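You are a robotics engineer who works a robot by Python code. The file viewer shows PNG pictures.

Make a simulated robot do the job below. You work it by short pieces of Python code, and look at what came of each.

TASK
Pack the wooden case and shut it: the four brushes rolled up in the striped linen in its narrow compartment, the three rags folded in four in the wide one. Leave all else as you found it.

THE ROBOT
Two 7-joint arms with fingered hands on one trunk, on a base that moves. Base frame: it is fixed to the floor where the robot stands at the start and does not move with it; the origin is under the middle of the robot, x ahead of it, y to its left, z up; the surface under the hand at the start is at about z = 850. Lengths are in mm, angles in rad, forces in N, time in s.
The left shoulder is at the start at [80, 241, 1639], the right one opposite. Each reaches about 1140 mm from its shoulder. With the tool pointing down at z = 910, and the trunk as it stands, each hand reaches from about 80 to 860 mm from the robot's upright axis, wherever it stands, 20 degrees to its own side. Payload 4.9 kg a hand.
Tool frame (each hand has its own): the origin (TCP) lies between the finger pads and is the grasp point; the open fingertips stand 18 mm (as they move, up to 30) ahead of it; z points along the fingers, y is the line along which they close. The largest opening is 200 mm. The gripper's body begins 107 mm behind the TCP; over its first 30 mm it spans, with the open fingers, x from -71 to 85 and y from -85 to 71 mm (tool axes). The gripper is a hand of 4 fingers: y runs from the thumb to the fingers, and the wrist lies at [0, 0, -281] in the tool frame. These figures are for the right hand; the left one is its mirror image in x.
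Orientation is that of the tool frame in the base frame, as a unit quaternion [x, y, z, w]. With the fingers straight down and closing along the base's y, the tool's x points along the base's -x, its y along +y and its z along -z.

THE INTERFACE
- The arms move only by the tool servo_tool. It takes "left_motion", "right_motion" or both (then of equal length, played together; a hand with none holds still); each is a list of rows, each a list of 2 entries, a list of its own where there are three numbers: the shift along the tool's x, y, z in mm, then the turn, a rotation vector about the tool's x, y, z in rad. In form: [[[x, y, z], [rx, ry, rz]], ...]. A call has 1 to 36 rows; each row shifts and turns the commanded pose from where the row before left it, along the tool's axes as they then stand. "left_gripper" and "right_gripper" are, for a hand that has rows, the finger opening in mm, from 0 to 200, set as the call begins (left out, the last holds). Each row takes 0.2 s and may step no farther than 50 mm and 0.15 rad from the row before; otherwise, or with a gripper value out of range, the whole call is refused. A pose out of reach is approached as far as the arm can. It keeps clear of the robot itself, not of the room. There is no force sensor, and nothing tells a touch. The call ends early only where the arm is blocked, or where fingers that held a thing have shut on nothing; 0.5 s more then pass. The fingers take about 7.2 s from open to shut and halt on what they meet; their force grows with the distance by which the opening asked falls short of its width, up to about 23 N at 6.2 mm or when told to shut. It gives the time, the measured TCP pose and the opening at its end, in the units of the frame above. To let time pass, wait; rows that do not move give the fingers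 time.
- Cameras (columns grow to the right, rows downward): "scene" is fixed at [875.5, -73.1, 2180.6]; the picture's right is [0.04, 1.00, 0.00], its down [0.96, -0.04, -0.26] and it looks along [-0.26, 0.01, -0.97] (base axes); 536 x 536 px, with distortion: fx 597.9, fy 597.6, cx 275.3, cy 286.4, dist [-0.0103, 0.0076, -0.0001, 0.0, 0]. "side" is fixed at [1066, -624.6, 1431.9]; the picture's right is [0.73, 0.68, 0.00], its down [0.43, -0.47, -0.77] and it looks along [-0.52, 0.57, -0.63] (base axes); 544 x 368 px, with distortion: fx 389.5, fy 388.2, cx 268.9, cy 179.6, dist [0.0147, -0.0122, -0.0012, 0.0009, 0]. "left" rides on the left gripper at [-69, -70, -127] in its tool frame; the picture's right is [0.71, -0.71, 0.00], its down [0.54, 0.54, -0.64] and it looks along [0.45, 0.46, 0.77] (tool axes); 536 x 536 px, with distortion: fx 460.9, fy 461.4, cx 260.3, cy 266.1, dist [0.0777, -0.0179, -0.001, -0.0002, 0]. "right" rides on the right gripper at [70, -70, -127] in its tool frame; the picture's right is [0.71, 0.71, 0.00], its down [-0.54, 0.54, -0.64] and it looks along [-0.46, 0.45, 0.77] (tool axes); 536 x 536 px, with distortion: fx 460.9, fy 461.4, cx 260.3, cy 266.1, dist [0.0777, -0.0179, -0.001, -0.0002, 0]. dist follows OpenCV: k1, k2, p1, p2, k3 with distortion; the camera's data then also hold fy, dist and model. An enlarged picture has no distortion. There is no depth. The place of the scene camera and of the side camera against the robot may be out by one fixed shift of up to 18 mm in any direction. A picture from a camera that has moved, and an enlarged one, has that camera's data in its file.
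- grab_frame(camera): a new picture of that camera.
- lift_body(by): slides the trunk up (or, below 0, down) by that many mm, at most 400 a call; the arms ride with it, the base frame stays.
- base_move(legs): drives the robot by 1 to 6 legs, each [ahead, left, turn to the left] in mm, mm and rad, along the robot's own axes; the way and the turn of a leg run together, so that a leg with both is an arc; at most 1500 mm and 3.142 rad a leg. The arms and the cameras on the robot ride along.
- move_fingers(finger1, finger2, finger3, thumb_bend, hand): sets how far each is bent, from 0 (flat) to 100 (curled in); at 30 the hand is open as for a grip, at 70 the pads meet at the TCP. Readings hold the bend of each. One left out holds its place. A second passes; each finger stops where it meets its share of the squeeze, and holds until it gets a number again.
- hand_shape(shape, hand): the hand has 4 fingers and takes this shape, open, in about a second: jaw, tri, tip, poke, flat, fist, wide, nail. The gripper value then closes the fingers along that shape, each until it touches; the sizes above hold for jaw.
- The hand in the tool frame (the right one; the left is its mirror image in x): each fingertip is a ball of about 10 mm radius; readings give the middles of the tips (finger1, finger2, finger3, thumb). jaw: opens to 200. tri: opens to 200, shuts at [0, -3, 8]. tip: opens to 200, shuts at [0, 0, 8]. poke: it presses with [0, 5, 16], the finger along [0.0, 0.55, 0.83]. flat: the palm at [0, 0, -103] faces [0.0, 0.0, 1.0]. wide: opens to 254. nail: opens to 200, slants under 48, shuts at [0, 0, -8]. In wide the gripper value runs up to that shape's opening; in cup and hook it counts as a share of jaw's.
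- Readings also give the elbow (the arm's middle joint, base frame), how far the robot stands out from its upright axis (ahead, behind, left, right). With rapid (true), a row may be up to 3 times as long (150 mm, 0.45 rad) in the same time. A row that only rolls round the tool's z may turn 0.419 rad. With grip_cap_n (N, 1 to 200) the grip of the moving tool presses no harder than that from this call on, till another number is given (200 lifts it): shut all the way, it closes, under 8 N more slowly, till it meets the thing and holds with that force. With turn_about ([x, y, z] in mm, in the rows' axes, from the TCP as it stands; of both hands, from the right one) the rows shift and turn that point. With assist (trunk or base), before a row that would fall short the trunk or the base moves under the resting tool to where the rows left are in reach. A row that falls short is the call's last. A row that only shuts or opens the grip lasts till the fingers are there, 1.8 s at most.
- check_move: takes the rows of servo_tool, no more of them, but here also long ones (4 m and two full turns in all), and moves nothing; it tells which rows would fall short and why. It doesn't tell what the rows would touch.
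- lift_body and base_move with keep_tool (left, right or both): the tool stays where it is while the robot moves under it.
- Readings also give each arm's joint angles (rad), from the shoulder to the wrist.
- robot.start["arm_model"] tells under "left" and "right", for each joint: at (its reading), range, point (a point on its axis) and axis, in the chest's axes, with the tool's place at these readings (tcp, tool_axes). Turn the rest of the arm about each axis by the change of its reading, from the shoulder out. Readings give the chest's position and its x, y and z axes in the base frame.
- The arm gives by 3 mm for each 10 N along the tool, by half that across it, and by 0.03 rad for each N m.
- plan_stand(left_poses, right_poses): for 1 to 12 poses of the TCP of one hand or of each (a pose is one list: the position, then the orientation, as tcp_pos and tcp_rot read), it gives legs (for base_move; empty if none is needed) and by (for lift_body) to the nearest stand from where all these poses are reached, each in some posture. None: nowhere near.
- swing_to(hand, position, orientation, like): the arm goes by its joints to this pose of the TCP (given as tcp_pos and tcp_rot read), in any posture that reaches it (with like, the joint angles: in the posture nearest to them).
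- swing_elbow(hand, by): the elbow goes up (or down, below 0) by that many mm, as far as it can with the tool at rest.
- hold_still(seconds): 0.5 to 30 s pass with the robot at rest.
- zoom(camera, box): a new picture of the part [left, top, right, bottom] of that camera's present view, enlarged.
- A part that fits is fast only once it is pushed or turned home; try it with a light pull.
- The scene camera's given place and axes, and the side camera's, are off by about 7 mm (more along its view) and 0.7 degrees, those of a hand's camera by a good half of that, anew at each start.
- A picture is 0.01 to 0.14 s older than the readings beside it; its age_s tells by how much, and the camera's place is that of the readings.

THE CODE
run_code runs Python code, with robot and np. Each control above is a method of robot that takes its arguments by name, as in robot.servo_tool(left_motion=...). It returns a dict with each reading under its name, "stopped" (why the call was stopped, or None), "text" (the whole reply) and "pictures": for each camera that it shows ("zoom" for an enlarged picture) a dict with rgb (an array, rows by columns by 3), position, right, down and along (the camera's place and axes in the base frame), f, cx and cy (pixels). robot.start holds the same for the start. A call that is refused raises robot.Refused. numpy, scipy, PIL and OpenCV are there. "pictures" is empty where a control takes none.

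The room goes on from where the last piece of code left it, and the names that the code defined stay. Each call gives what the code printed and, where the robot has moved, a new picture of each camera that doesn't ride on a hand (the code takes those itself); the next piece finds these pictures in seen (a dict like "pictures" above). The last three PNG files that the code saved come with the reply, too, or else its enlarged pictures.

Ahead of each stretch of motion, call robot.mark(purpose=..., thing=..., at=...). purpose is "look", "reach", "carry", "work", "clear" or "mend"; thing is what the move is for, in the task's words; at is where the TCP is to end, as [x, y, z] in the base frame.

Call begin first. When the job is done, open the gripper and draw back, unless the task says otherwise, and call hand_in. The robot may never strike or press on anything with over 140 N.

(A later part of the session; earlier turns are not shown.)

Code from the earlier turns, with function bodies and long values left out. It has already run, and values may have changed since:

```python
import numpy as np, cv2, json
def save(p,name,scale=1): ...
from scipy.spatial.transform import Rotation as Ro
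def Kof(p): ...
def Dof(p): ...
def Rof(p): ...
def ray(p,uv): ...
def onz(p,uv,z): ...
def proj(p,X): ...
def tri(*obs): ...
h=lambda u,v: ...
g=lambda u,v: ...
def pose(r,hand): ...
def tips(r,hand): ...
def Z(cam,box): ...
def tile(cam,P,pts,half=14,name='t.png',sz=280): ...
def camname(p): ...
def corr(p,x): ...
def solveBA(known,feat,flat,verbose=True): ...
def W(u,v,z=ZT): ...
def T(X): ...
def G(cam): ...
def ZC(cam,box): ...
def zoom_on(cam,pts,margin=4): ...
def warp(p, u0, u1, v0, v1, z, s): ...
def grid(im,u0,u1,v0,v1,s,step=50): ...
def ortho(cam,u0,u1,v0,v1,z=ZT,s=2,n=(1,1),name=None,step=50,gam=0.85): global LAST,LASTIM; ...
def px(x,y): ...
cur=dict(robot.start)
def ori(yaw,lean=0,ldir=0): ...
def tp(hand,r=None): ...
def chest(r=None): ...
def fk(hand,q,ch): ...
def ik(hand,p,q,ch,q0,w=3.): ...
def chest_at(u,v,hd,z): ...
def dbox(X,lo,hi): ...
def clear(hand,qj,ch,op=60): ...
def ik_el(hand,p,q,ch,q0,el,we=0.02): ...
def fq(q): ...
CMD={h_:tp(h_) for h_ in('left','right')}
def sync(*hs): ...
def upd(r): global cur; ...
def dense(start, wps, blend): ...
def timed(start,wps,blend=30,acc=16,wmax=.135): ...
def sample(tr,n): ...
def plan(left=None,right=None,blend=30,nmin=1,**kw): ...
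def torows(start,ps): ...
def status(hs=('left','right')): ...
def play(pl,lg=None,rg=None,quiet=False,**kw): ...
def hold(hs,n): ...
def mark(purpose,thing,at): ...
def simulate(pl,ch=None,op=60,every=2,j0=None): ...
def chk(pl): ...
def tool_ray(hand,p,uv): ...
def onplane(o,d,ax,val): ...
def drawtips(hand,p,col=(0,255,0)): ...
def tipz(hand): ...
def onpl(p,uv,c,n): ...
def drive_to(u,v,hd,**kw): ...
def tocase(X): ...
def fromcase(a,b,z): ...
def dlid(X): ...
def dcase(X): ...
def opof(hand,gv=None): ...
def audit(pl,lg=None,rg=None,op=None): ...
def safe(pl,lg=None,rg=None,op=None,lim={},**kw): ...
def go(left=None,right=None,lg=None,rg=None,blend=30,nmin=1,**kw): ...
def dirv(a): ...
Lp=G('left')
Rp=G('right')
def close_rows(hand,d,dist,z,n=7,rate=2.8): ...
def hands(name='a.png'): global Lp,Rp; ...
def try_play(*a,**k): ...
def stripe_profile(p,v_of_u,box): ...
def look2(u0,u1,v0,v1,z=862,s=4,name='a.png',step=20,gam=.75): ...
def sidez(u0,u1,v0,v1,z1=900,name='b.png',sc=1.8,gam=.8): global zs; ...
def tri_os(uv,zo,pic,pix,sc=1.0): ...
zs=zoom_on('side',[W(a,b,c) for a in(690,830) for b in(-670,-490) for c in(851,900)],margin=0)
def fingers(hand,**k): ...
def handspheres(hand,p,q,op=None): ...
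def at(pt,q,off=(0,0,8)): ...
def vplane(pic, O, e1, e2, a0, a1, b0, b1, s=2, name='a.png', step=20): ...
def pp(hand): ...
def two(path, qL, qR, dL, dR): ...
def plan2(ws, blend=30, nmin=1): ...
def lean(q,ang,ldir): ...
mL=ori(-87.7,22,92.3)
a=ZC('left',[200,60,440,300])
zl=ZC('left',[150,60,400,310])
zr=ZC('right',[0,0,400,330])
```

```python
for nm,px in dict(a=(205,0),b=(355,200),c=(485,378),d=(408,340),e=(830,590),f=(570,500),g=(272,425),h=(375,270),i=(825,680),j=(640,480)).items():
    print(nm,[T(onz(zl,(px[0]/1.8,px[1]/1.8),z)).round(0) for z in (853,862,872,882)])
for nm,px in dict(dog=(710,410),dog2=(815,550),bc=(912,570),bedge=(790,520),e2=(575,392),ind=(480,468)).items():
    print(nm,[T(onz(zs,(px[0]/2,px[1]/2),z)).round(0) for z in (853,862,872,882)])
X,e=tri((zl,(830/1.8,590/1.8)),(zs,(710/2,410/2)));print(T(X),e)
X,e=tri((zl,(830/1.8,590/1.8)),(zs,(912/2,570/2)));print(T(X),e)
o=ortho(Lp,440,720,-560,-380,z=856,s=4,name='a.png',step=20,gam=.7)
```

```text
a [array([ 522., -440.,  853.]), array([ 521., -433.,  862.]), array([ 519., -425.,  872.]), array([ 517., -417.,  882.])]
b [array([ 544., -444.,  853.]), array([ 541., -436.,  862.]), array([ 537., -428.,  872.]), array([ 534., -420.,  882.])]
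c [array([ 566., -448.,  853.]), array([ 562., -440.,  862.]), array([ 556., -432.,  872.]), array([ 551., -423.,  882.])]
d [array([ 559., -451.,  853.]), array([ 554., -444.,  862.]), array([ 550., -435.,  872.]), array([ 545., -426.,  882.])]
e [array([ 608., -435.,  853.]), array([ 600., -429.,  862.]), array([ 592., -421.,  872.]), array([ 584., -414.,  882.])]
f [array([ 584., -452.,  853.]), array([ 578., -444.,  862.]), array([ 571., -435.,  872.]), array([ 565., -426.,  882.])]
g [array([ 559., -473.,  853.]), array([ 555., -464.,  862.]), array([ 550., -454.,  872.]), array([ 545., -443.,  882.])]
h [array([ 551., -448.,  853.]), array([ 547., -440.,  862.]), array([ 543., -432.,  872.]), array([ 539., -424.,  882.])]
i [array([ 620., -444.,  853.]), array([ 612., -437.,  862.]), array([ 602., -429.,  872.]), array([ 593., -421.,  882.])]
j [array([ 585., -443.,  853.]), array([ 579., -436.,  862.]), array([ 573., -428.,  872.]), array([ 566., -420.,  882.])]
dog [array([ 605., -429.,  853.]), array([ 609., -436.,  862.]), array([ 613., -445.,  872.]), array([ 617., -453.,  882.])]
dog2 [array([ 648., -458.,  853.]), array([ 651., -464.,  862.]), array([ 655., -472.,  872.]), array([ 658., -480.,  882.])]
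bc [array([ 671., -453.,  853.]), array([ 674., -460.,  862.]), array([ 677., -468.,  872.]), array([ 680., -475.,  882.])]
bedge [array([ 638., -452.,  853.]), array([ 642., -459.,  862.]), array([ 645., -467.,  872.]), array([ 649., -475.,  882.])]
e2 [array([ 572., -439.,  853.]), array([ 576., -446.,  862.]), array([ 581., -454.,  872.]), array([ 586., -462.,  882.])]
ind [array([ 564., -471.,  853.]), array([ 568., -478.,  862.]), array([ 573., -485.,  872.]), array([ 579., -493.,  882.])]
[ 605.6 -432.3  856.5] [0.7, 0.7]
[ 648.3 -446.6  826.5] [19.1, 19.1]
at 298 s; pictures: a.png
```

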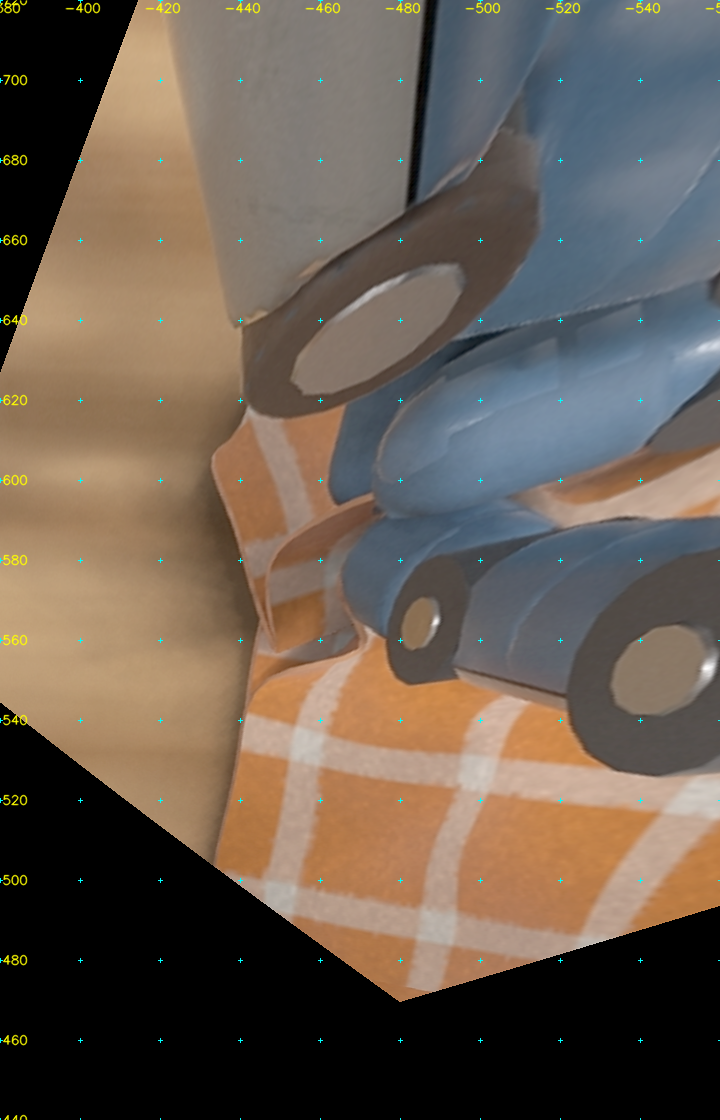

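```python
mL2=ori(-87.7,28,92.3)
for tgt in [(572,-478,912),(572,-484,912)]:
    pl=plan(left=[(at(tgt,mL2,(0,0,7)),mL2,14)])
    print(tgt,audit(pl))
```

```text
(572, -478, 912) {'left': {'lid': 130, 'case': 92, 'table': 32, 'wall': 368, 'ik': 0, 'j': [0.63, 1.41, -2.17, 1.82, 1.39, -0.58, -0.31]}, 'hands': -4}
(572, -484, 912) {'left': {'lid': 131, 'case': 93, 'table': 32, 'wall': 368, 'ik': 0, 'j': [0.62, 1.4, -2.17, 1.82, 1.38, -0.58, -0.3]}, 'hands': -4}
at 298 s; pictures: none, as the robot has not moved
```

```python
for lL,lR,tg,tr in [(34,22,(572,-478,905),(566,-539,935)),(34,30,(572,-478,905),(566,-539,935)),(36,36,(572,-480,905),(566,-539,935)),(30,30,(572,-478,895),(566,-539,935)),(22,36,(572,-478,895),(566,-539,935)),(22,22,(572,-478,885),(566,-539,935))]:
    qL=ori(-87.7,lL,92.3);qR=ori(92.3,lR,-87.7)
    pl=plan2(dict(left=[(at(tg,qL,(0,0,7)),qL,14)],right=[(at(tr,qR,(0,0,7)),qR,14)]))
    a=audit(pl);print(lL,lR,tg,a['hands'],a['left']['table'],a['left']['case'],a['right']['j'])
```

```text
34 22 (572, -478, 905) 1 29 87 [0.83, 1.22, -1.95, 1.89, 1.3, -0.99, -0.5]
34 30 (572, -478, 905) 9 29 87 [0.91, 1.17, -1.95, 1.87, 1.38, -0.91, -0.66]
36 36 (572, -480, 905) 15 28 86 [0.97, 1.12, -1.95, 1.84, 1.47, -0.88, -0.8]
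30 30 (572, -478, 895) 7 28 89 [0.91, 1.17, -1.95, 1.87, 1.38, -0.92, -0.66]
22 36 (572, -478, 895) 1 27 90 [0.97, 1.12, -1.95, 1.84, 1.47, -0.88, -0.8]
22 22 (572, -478, 885) -9 25 94 [0.83, 1.22, -1.95, 1.89, 1.3, -0.99, -0.5]
at 298 s; pictures: none, as the robot has not moved
```

```python
qL=ori(-87.7,34,92.3);qR=ori(92.3,32,-87.7)
tg=(572,-478,905);tr=(566,-539,935)
mark('mend','orange rag',at(tg,qL,(0,0,7)))
safe(plan2(dict(left=[(at(tg,qL,(0,0,7)),qL,14)],right=[(at(tr,qR,(0,0,7)),qR,14)])))
hands('c.png')
zl=ZC('left',[100,20,420,340]); save((255*(zl['rgb']/255.)**.7).astype(np.uint8),'a.png',1.8)
sidez(470,680,-500,-410,920,'b.png',2)
print(T(Lp['position']))
```

```text
t 298.9 rows 4
left tcp [ 573.2 -474.6  911. ] off [ 1.4 -0.5  0.2] ang 0.004 w 53.8 fingers j [0.69, 1.36, -2.18, 1.81, 1.46, -0.49, -0.45] el [ 428.    8. 1365.]
right tcp [ 567.  -544.3  938.8] off [ 0.9 -1.6 -2.1] ang 0.006 w 54.0 fingers j [0.94, 1.15, -1.96, 1.87, 1.39, -0.9, -0.68] el [  345. -1027.  1285.]
[ 498.7 -350.   978.2]
at 300 s; pictures: scene, side, c.png, a.png, b.png
```

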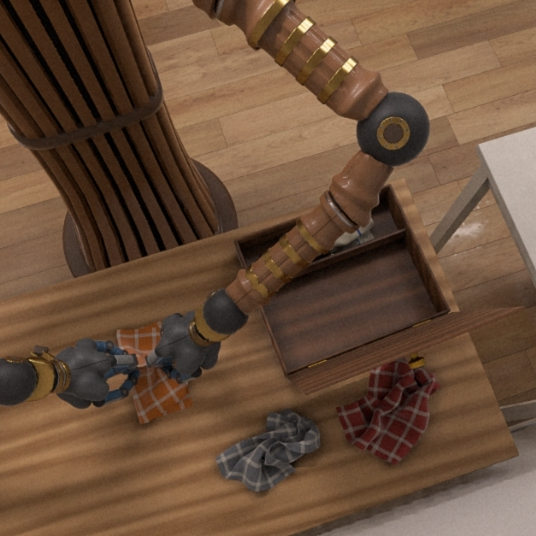

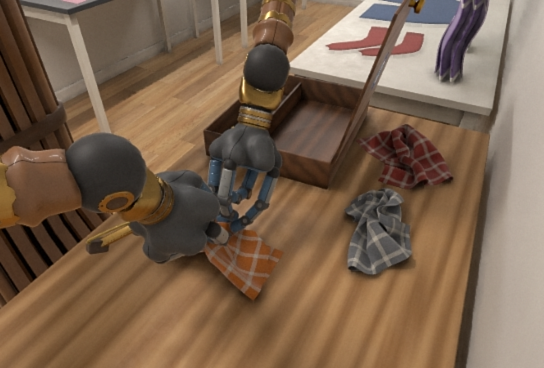

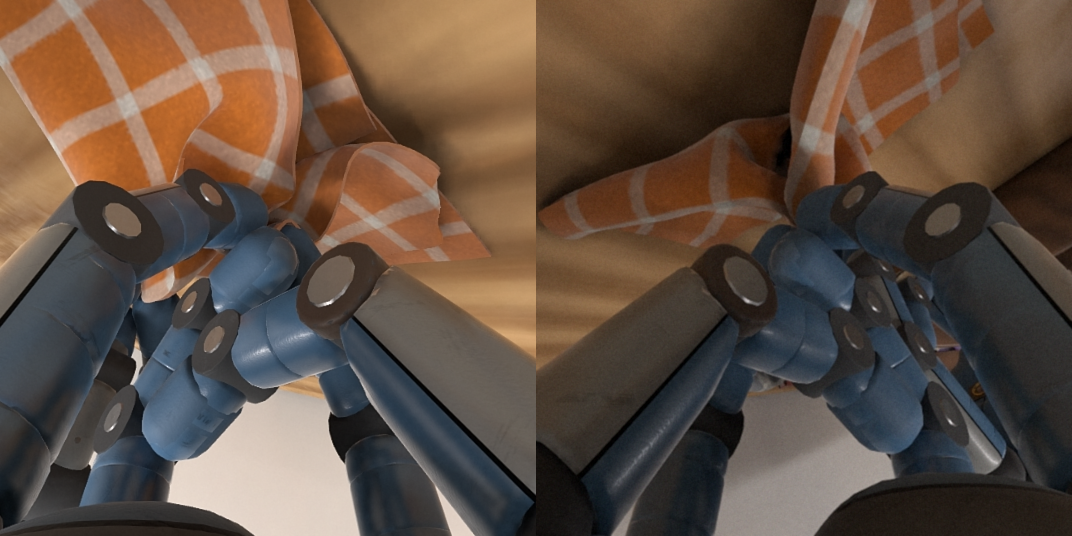

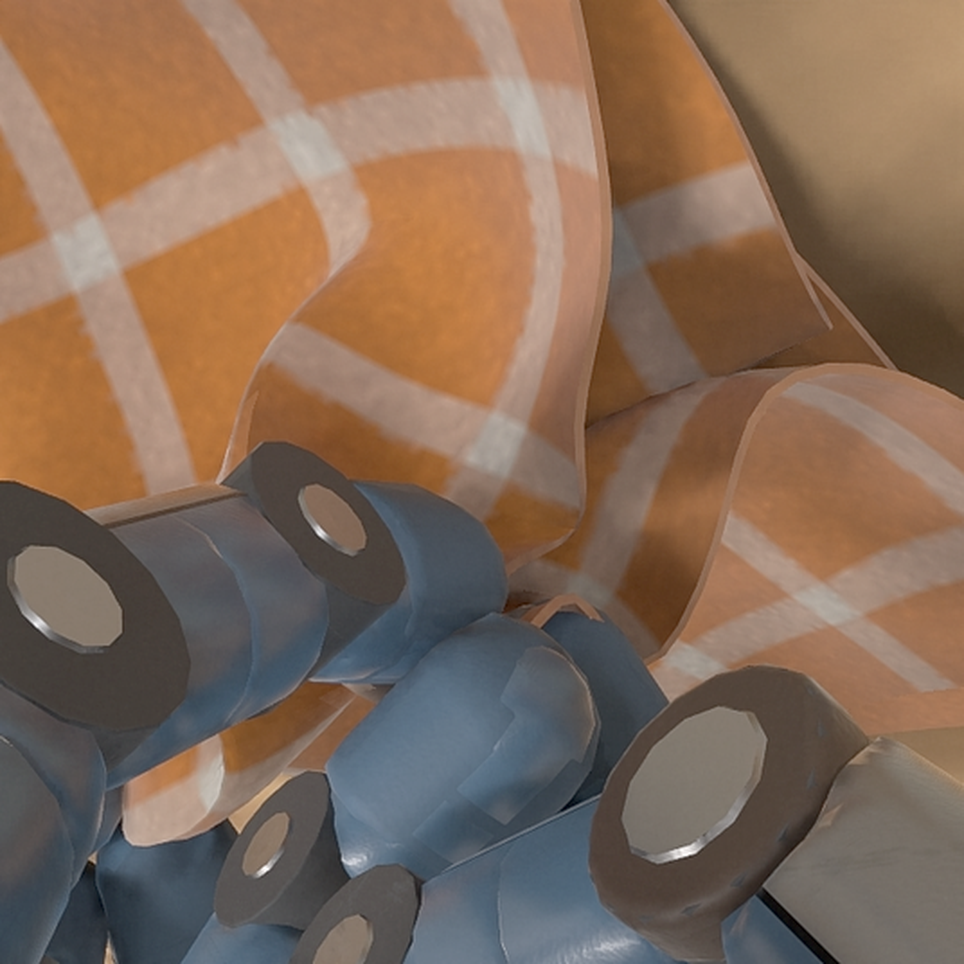

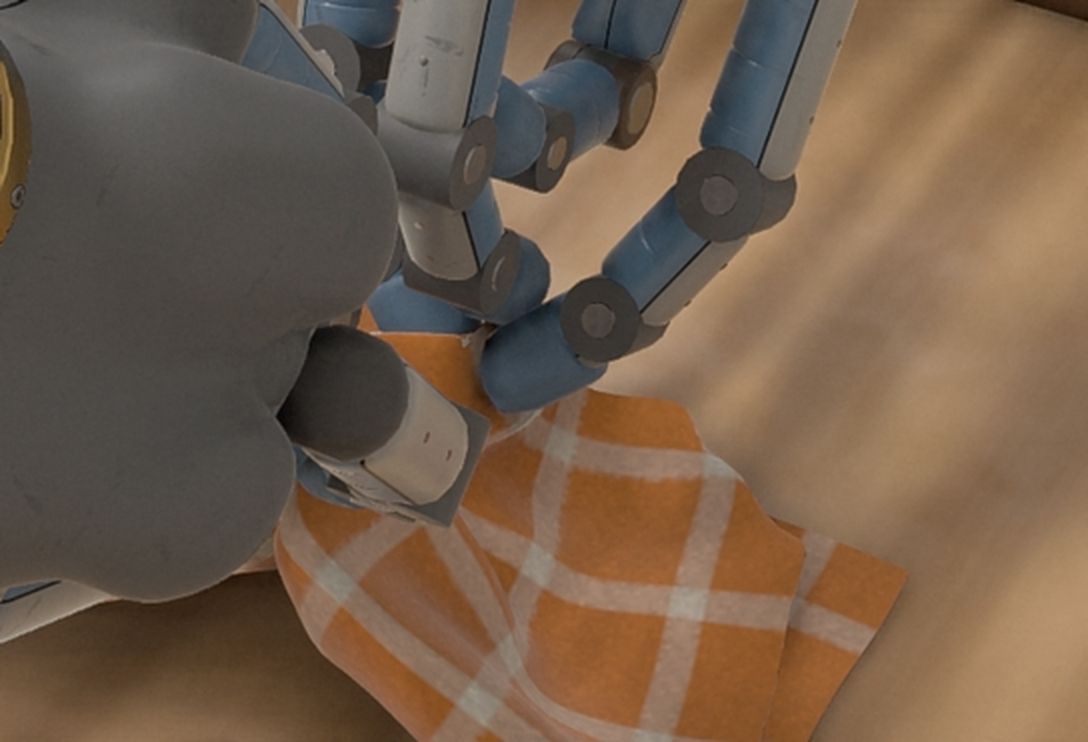

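```python
for nm,px in dict(a=(660,0),stripe=(760,195),ztip=(830,325),zback=(800,255),farcont=(890,365),zin=(590,430),topnear=(610,200),topfar=(820,365),topfar2=(700,380)).items():
    print(nm,[T(onz(zl,(px[0]/1.8,px[1]/1.8),z)).round(0) for z in (853,858,865,875)])
o=ortho(Lp,440,720,-560,-380,z=855,s=4,name='a.png',step=20,gam=.7)
look2(440,720,-600,-400,z=856,s=4,name='b.png')
```

```text
a [array([ 539., -446.,  853.]), array([ 538., -442.,  858.]), array([ 535., -437.,  865.]), array([ 532., -429.,  875.])]
stripe [array([ 564., -452.,  853.]), array([ 561., -448.,  858.]), array([ 558., -442.,  865.]), array([ 552., -434.,  875.])]
ztip [array([ 584., -456.,  853.]), array([ 580., -451.,  858.]), array([ 575., -446.,  865.]), array([ 569., -437.,  875.])]
zback [array([ 573., -453.,  853.]), array([ 570., -449.,  858.]), array([ 566., -443.,  865.]), array([ 560., -435.,  875.])]
farcont [array([ 592., -452.,  853.]), array([ 588., -448.,  858.]), array([ 583., -443.,  865.]), array([ 576., -434.,  875.])]
zin [array([ 586., -502.,  853.]), array([ 583., -496.,  858.]), array([ 578., -487.,  865.]), array([ 571., -475.,  875.])]
topnear [array([ 556., -469.,  853.]), array([ 553., -464.,  858.]), array([ 550., -458.,  865.]), array([ 546., -448.,  875.])]
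topfar [array([ 589., -461.,  853.]), array([ 585., -456.,  858.]), array([ 580., -450.,  865.]), array([ 573., -441.,  875.])]
topfar2 [array([ 585., -478.,  853.]), array([ 581., -473.,  858.]), array([ 576., -466.,  865.]), array([ 569., -456.,  875.])]
at 300 s; pictures: a.png, b.png
```

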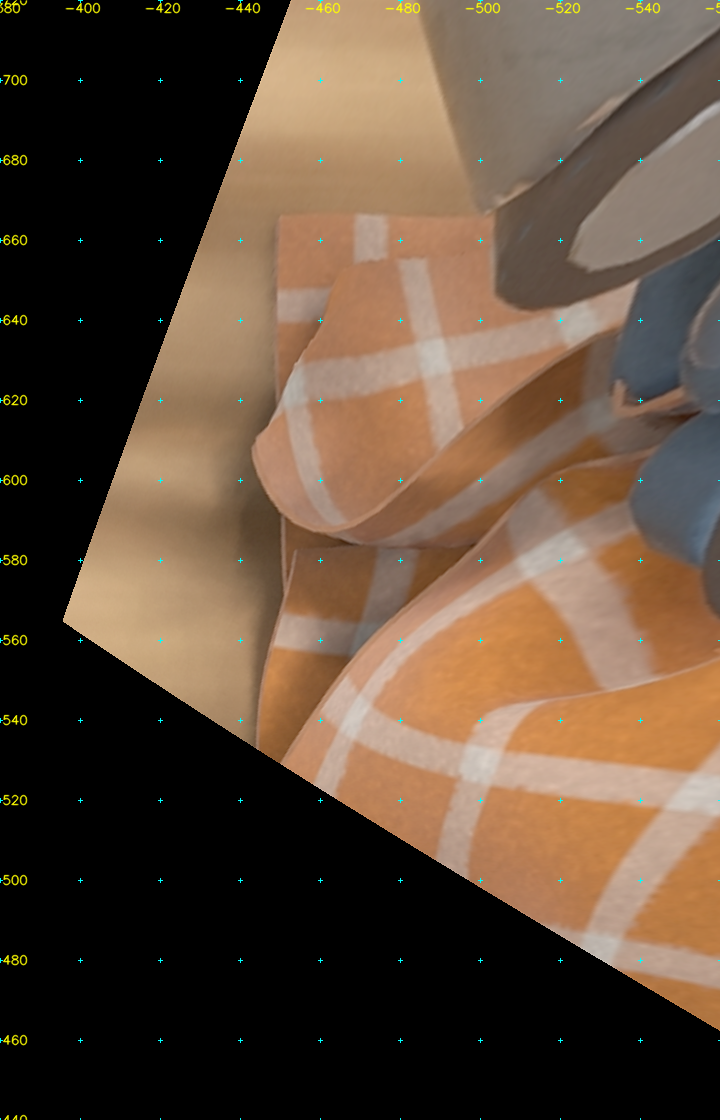

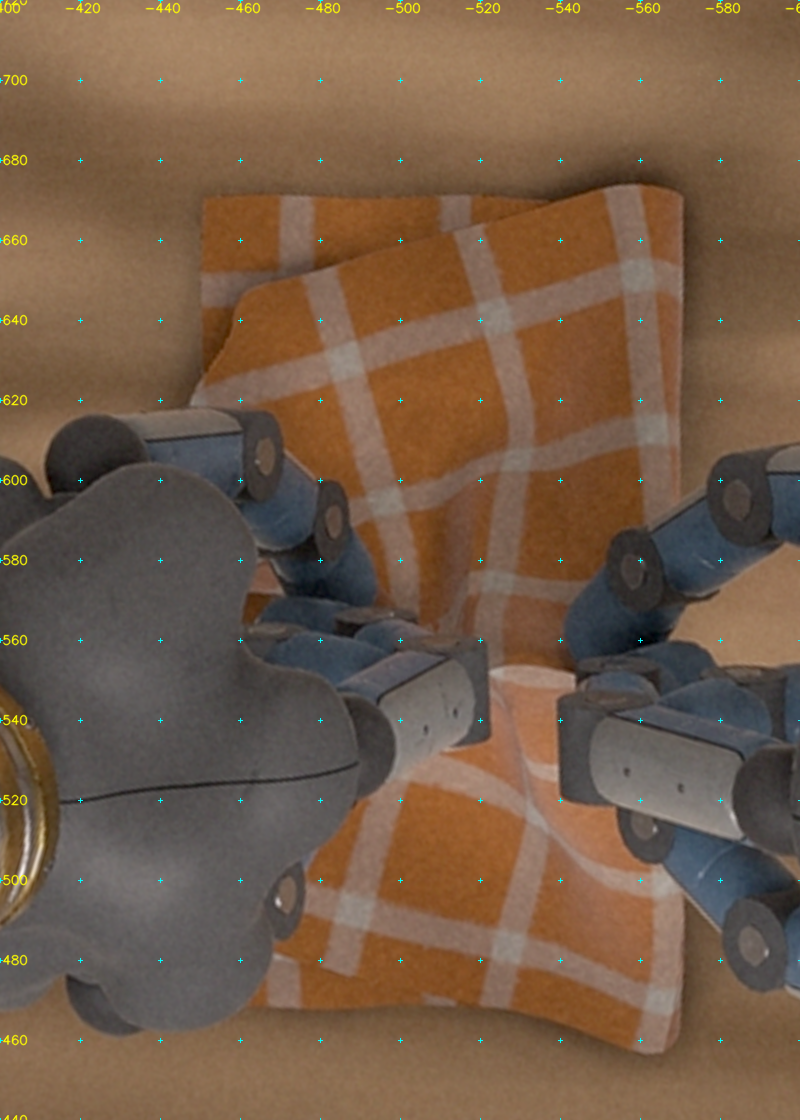

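```python
qL=ori(-87.7,36,92.3);qR=ori(92.3,36,-87.7)
tr=(568,-541,938)
p1=(575,-460,886);p2=(575,-486,865)
pl=plan2(dict(left=[(at(p1,qL,(0,0,7)),qL,14)],right=[(at(tr,qR,(0,0,7)),qR,14)]));print(audit(pl))
sv=dict(CMD);CMD['left']=pl['left'][-1];CMD['right']=pl['right'][-1]
print(audit(plan(left=[(at(p2,qL,(0,0,7)),qL,10)])))
CMD.update(sv)
```

```text
{'left': {'lid': 108, 'case': 63, 'table': 26, 'wall': 366, 'ik': 0, 'j': [0.74, 1.31, -2.19, 1.76, 1.56, -0.48, -0.63]}, 'right': {'lid': 293, 'case': 272, 'table': 76, 'wall': 367, 'ik': 0, 'j': [0.98, 1.12, -1.94, 1.84, 1.48, -0.88, -0.8]}, 'hands': 20}
{'left': {'lid': 112, 'case': 67, 'table': 5, 'wall': 366, 'ik': 0, 'j': [0.68, 1.27, -2.19, 1.7, 1.51, -0.46, -0.59]}, 'hands': 16}
at 300 s; pictures: none, as the robot has not moved
```

```python
mark('mend','orange rag',at(p2,qL,(0,0,7)))
safe(pl)
fingers('left',finger1=61,finger3=61)
go(left=[(at((575,-474,880),qL,(0,0,7)),qL,12),(at(p2,qL,(0,0,7)),qL,8)])
hands('c.png')
zl=ZC('left',[100,20,420,340]); save((255*(zl['rgb']/255.)**.7).astype(np.uint8),'a.png',1.8)
sidez(470,680,-500,-410,920,'b.png',2)
print(tipz('left'))
```

```text
t 301.6 rows 3
left tcp [ 575.6 -456.5  891.1] off [ 0.7 -0.6 -0.6] ang 0.004 w 53.8 fingers j [0.75, 1.31, -2.19, 1.77, 1.55, -0.47, -0.62] el [ 408.   22. 1343.]
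right tcp [ 568.8 -546.9  941.8] off [ 0.6 -1.8 -1.9] ang 0.002 w 54.4 fingers j [0.98, 1.13, -1.95, 1.85, 1.47, -0.88, -0.8] el [  329. -1034.  1274.]
left 302.9 [[-27.1, -0.2, 7.8], [0.6, -3.0, -11.6], [26.8, 0.5, 8.4], [0.1, 33.4, -53.0]] [63.0, 79.0, 63.0, 100.0] None
t 304.2 rows 4
left tcp [ 575.2 -482.7  870.6] off [ 0.4 -0.8 -0.1] ang 0.003 w 60.7 fingers j [0.69, 1.28, -2.2, 1.72, 1.51, -0.44, -0.58] el [ 420.   -2. 1328.]
[[ 543.  -488.7  864. ]
 [ 575.5 -473.4  878.2]
 [ 607.5 -486.7  863.6]
 [ 574.6 -478.5  932.9]]
at 304 s; pictures: scene, side, c.png, a.png, b.png
```

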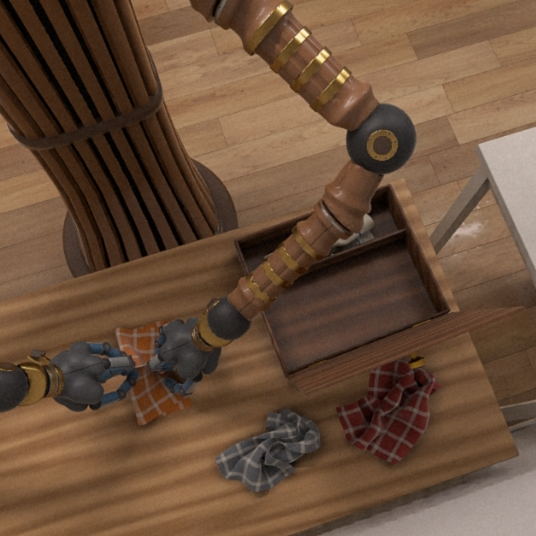

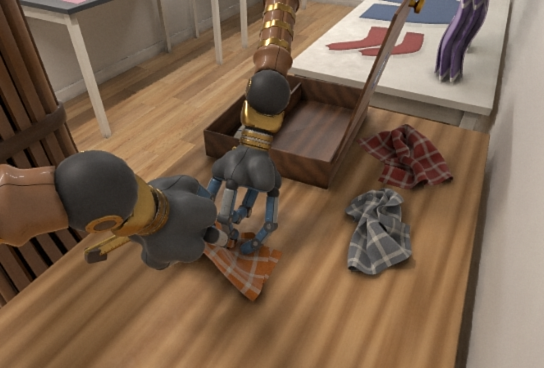

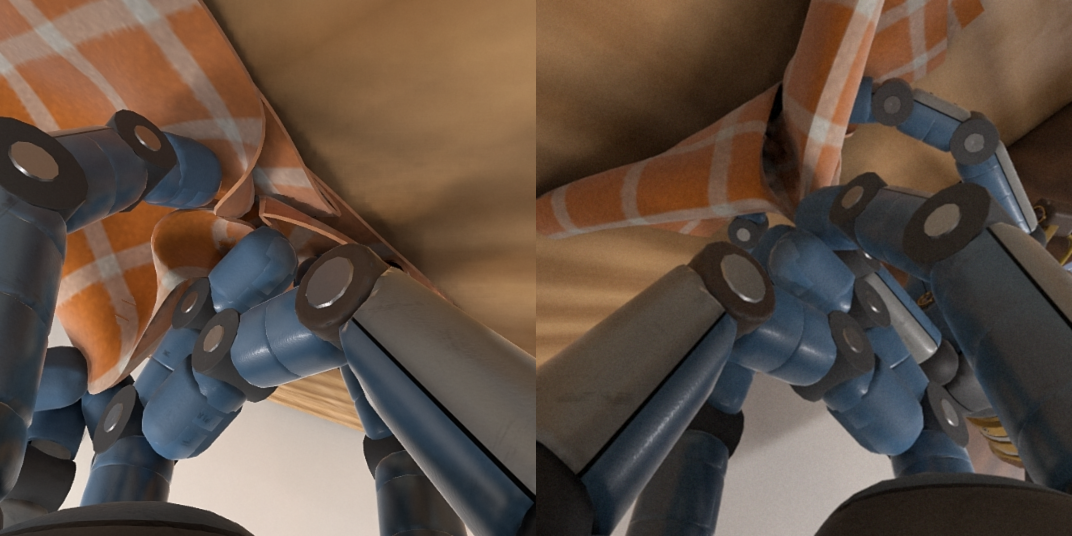

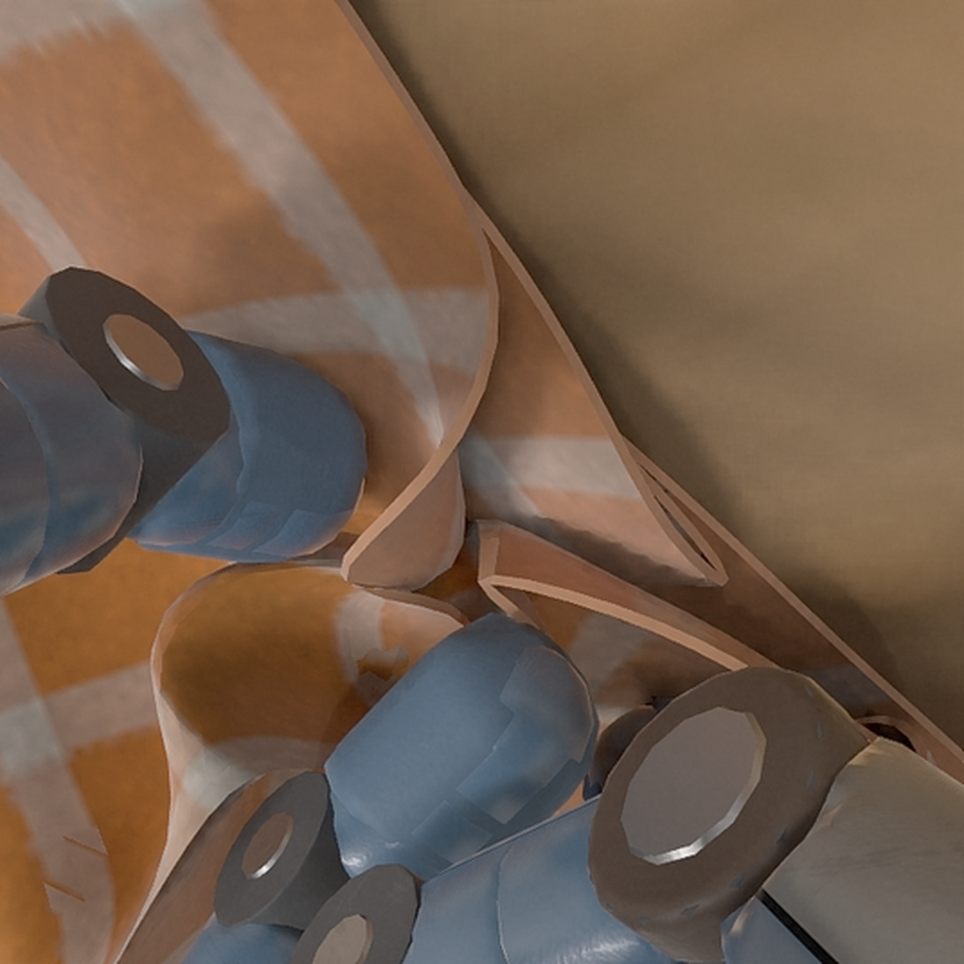

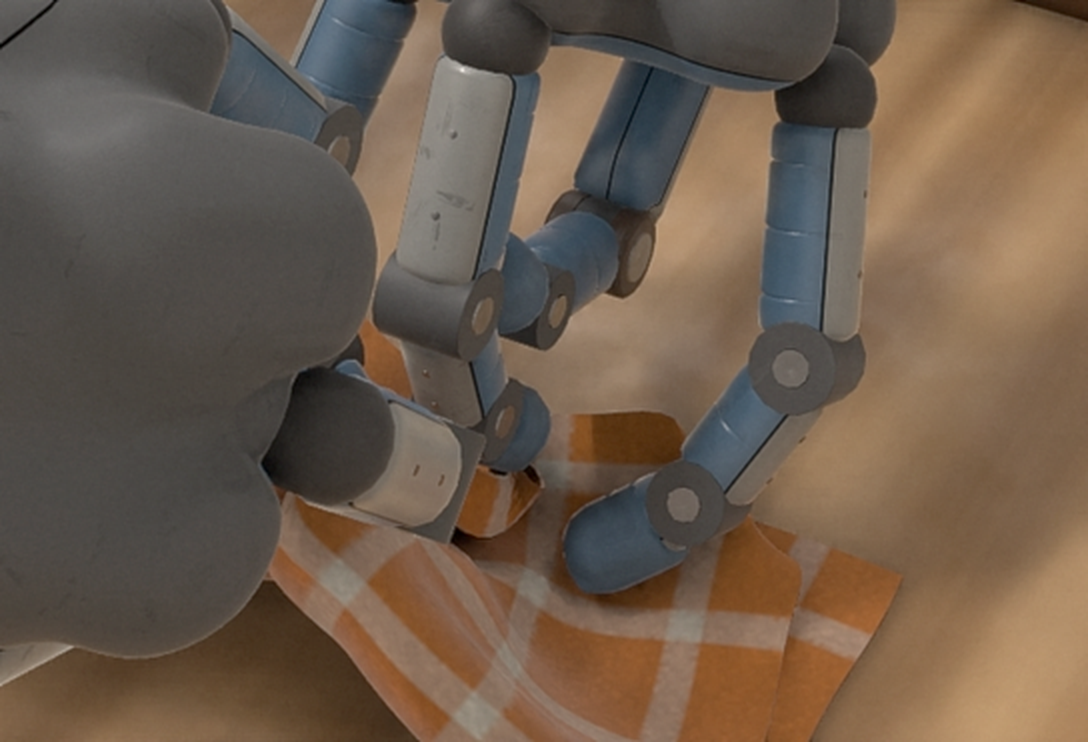

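```python
mark('mend','orange rag',at((573,-468,905),qL,(0,0,7)))
go(left=[(at((575,-486,863),qL,(0,0,7)),qL,5)])
fingers('left',finger1=74,finger3=74)
play(hold(['left'],3));print(cur['left_fingertips'],cur['left_bend'])
zl0=ZC('left',[100,20,420,340]); save((255*(zl0['rgb']/255.)**.7).astype(np.uint8),'b.png',1.5)
go(left=[(at((574,-480,895),qL,(0,0,7)),qL,8)])
hands('c.png')
zl=ZC('left',[100,20,420,340]); save((255*(zl['rgb']/255.)**.7).astype(np.uint8),'a.png',1.8)
print(cur['left_fingertips'])
```

```text
t 304.8 rows 1
left tcp [ 575.5 -482.1  869.8] off [ 0.7 -0.2  1.1] ang 0.005 w 60.9 fingers j [0.69, 1.28, -2.2, 1.72, 1.51, -0.44, -0.58] el [ 419.   -1. 1327.]
left 306.1 [[-17.3, 1.3, 7.8], [0.6, -3.0, -11.6], [16.3, 1.2, 8.0], [0.6, 32.5, -52.9]] [67.0, 79.0, 67.0, 100.0] None
t 307.2 rows 3
left tcp [ 575.6 -482.5  870. ] off [ 0.8 -0.7  1.3] ang 0.005 w 54.0 fingers j [0.69, 1.28, -2.2, 1.72, 1.51, -0.44, -0.58] el [ 419.   -1. 1327.]
[[-12.5, 0.7, 6.4], [0.6, -3.0, -11.6], [11.0, 1.1, 6.8], [0.6, 32.5, -52.9]] [70.0, 79.0, 70.0, 100.0]
t 309.4 rows 5
left tcp [ 574.3 -476.2  899.8] off [ 0.4 -0.4 -0.9] ang 0.004 w 54.0 fingers j [0.71, 1.33, -2.19, 1.78, 1.5, -0.46, -0.54] el [ 420.   11. 1350.]
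[[-11.0, 0.1, 6.7], [0.4, -4.1, -11.6], [10.8, -0.2, 6.7], [0.6, 32.5, -52.9]]
at 310 s; pictures: scene, side, b.png, c.png, a.png
```

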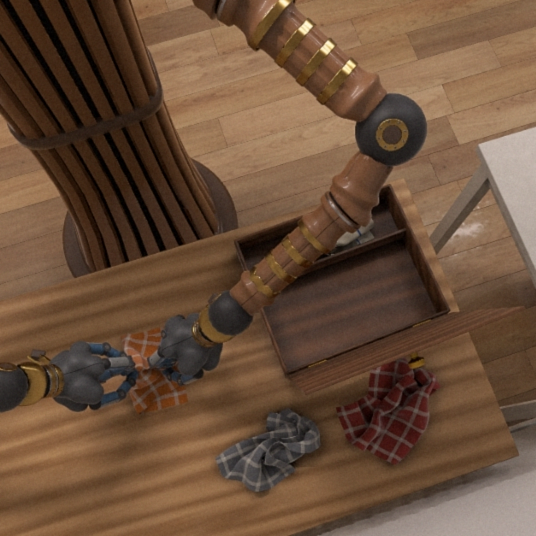

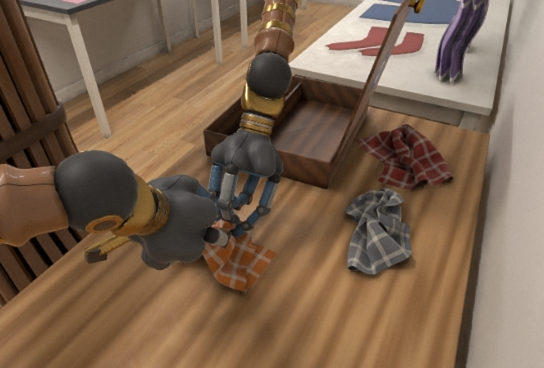

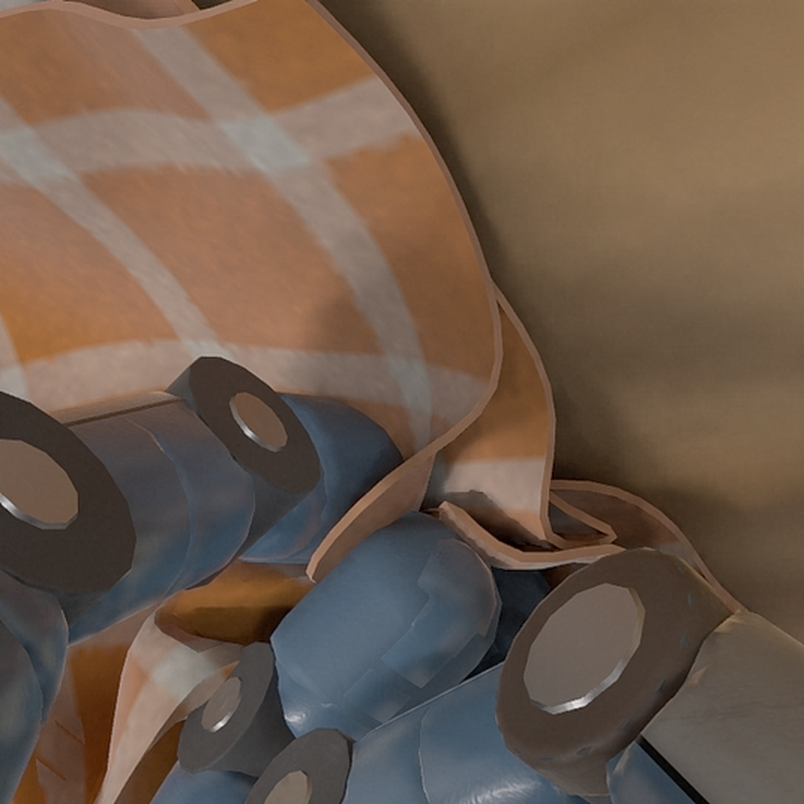

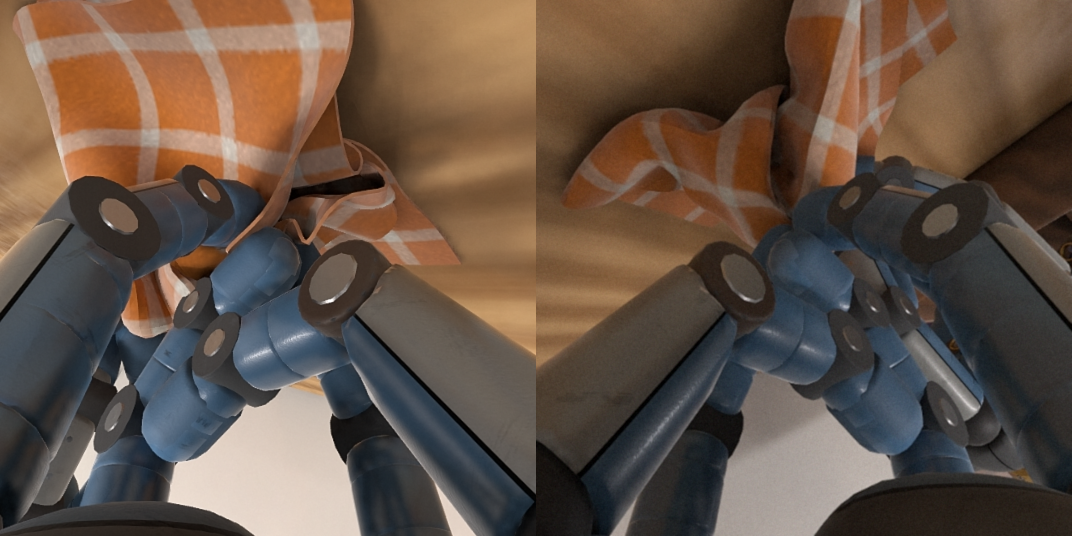

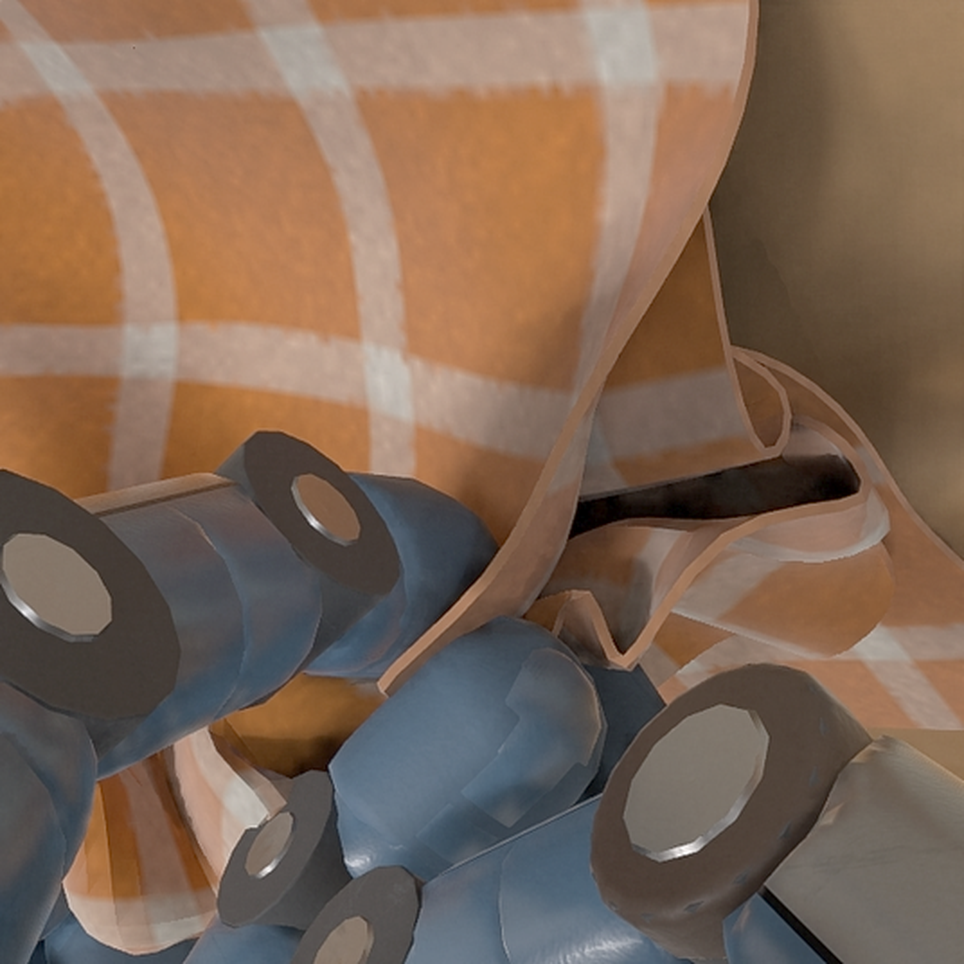

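```python
look2(420,720,-640,-380,z=856,s=3.5,name='b.png')
o=ortho(Lp,420,720,-640,-380,z=855,s=3.5,name='a.png',step=20,gam=.7)
sidez(450,690,-600,-410,920,'c.png',2)
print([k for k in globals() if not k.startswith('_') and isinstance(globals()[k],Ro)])
print([ (j['range']) for j in robot.start['arm_model']['left']['joints']] if 'joints' in robot.start['arm_model']['left'] else robot.start['arm_model']['left'].keys())
```

```text
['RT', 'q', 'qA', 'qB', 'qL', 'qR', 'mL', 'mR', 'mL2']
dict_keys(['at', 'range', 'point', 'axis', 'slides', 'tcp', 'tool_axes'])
at 310 s; pictures: b.png, a.png, c.png
```

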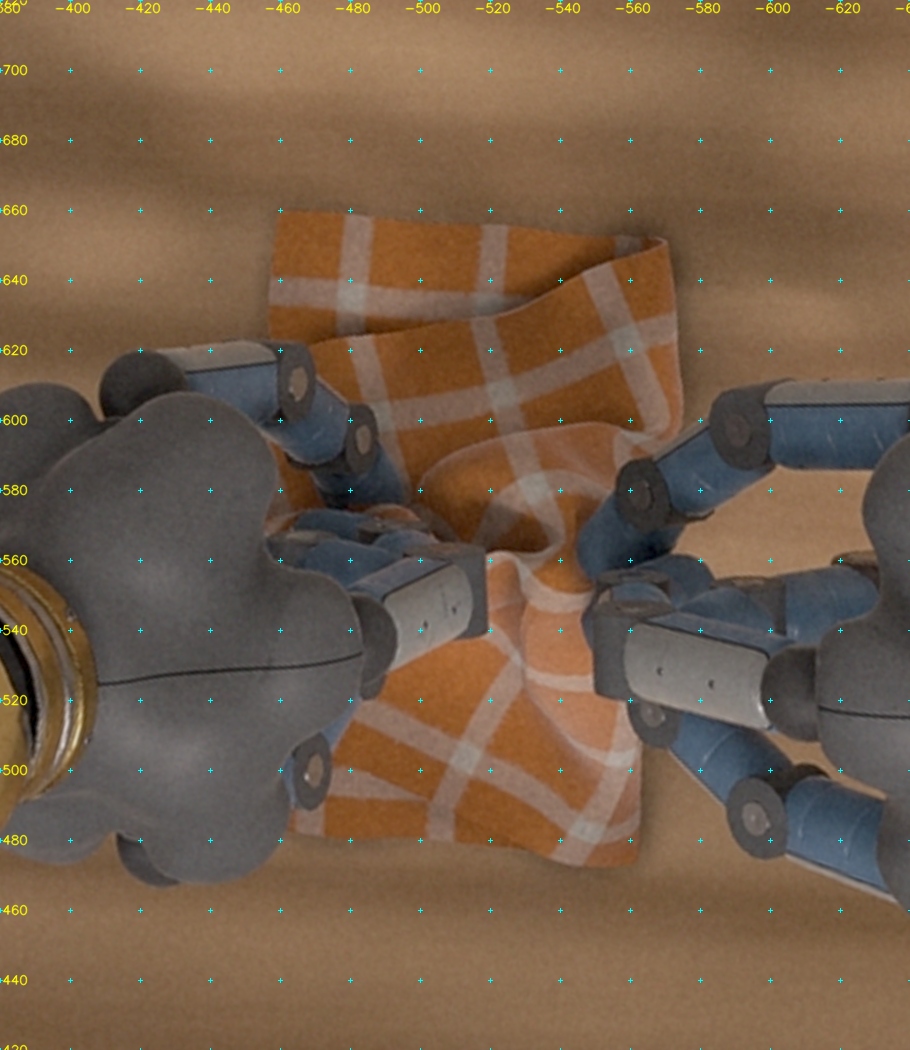

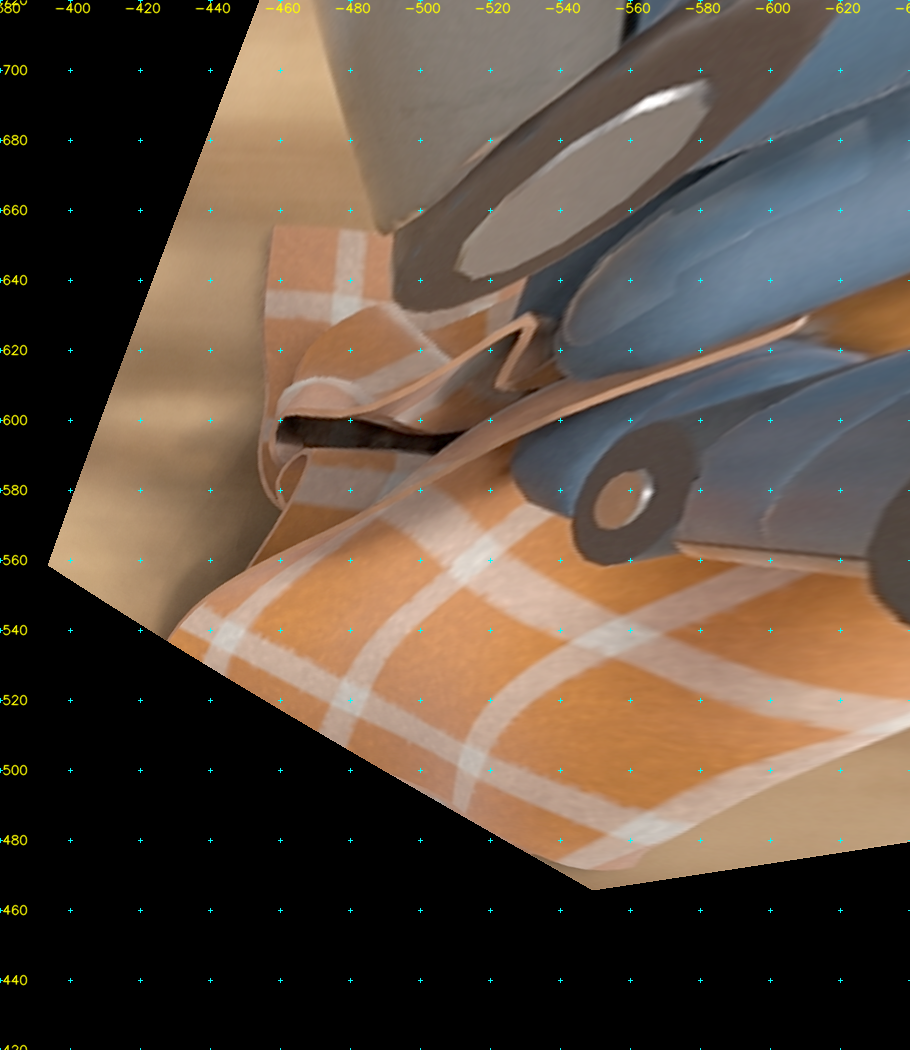

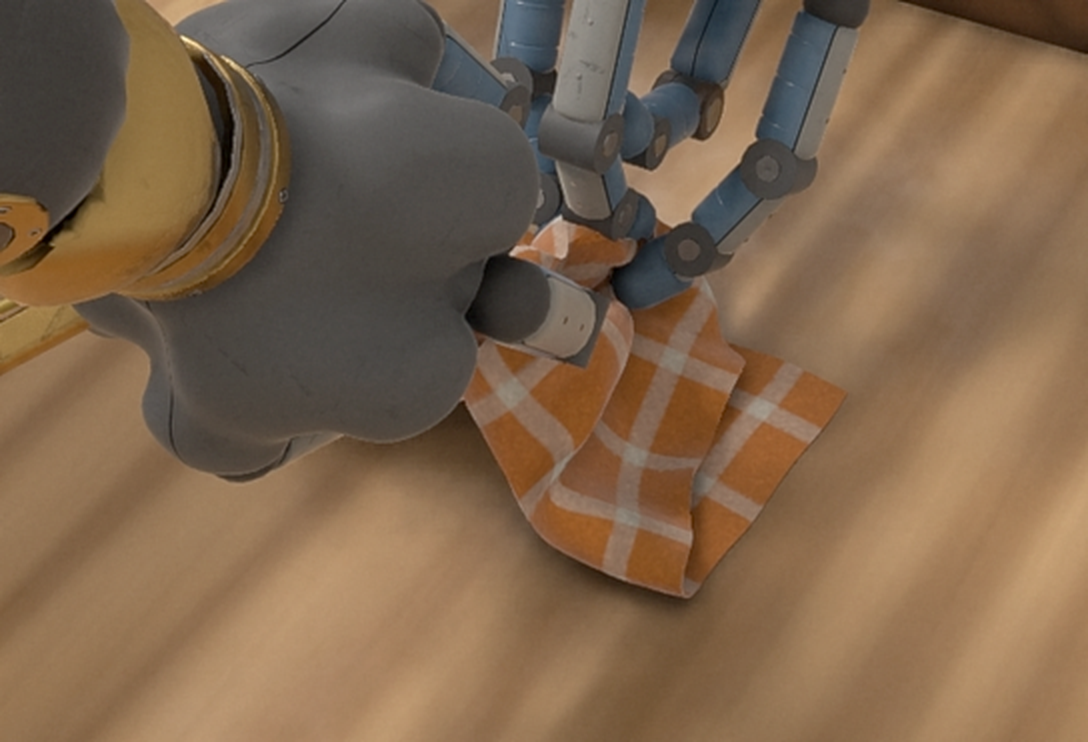

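```python
z1=zl
mark('mend','orange rag',at((573,-470,932),qL,(0,0,7)))
go(left=[(at((573,-470,932),qL,(0,0,7)),qL,10)])
hands('c.png')
zl=ZC('left',[100,20,420,340]); save((255*(zl['rgb']/255.)**.7).astype(np.uint8),'a.png',1.8)
sidez(450,690,-600,-410,920,'b.png',2)
print(cur['left_fingertips'])
```

```text
t 311.1 rows 4
left tcp [ 573.2 -466.2  937.5] off [ 0.4 -0.3 -0.2] ang 0.004 w 54.6 fingers j [0.75, 1.38, -2.15, 1.86, 1.51, -0.49, -0.52] el [ 415.   28. 1374.]
[[-11.0, 0.1, 6.7], [0.4, -4.1, -11.6], [10.8, -0.2, 6.7], [0.6, 32.5, -52.9]]
at 311 s; pictures: scene, side, c.png, a.png, b.png
```

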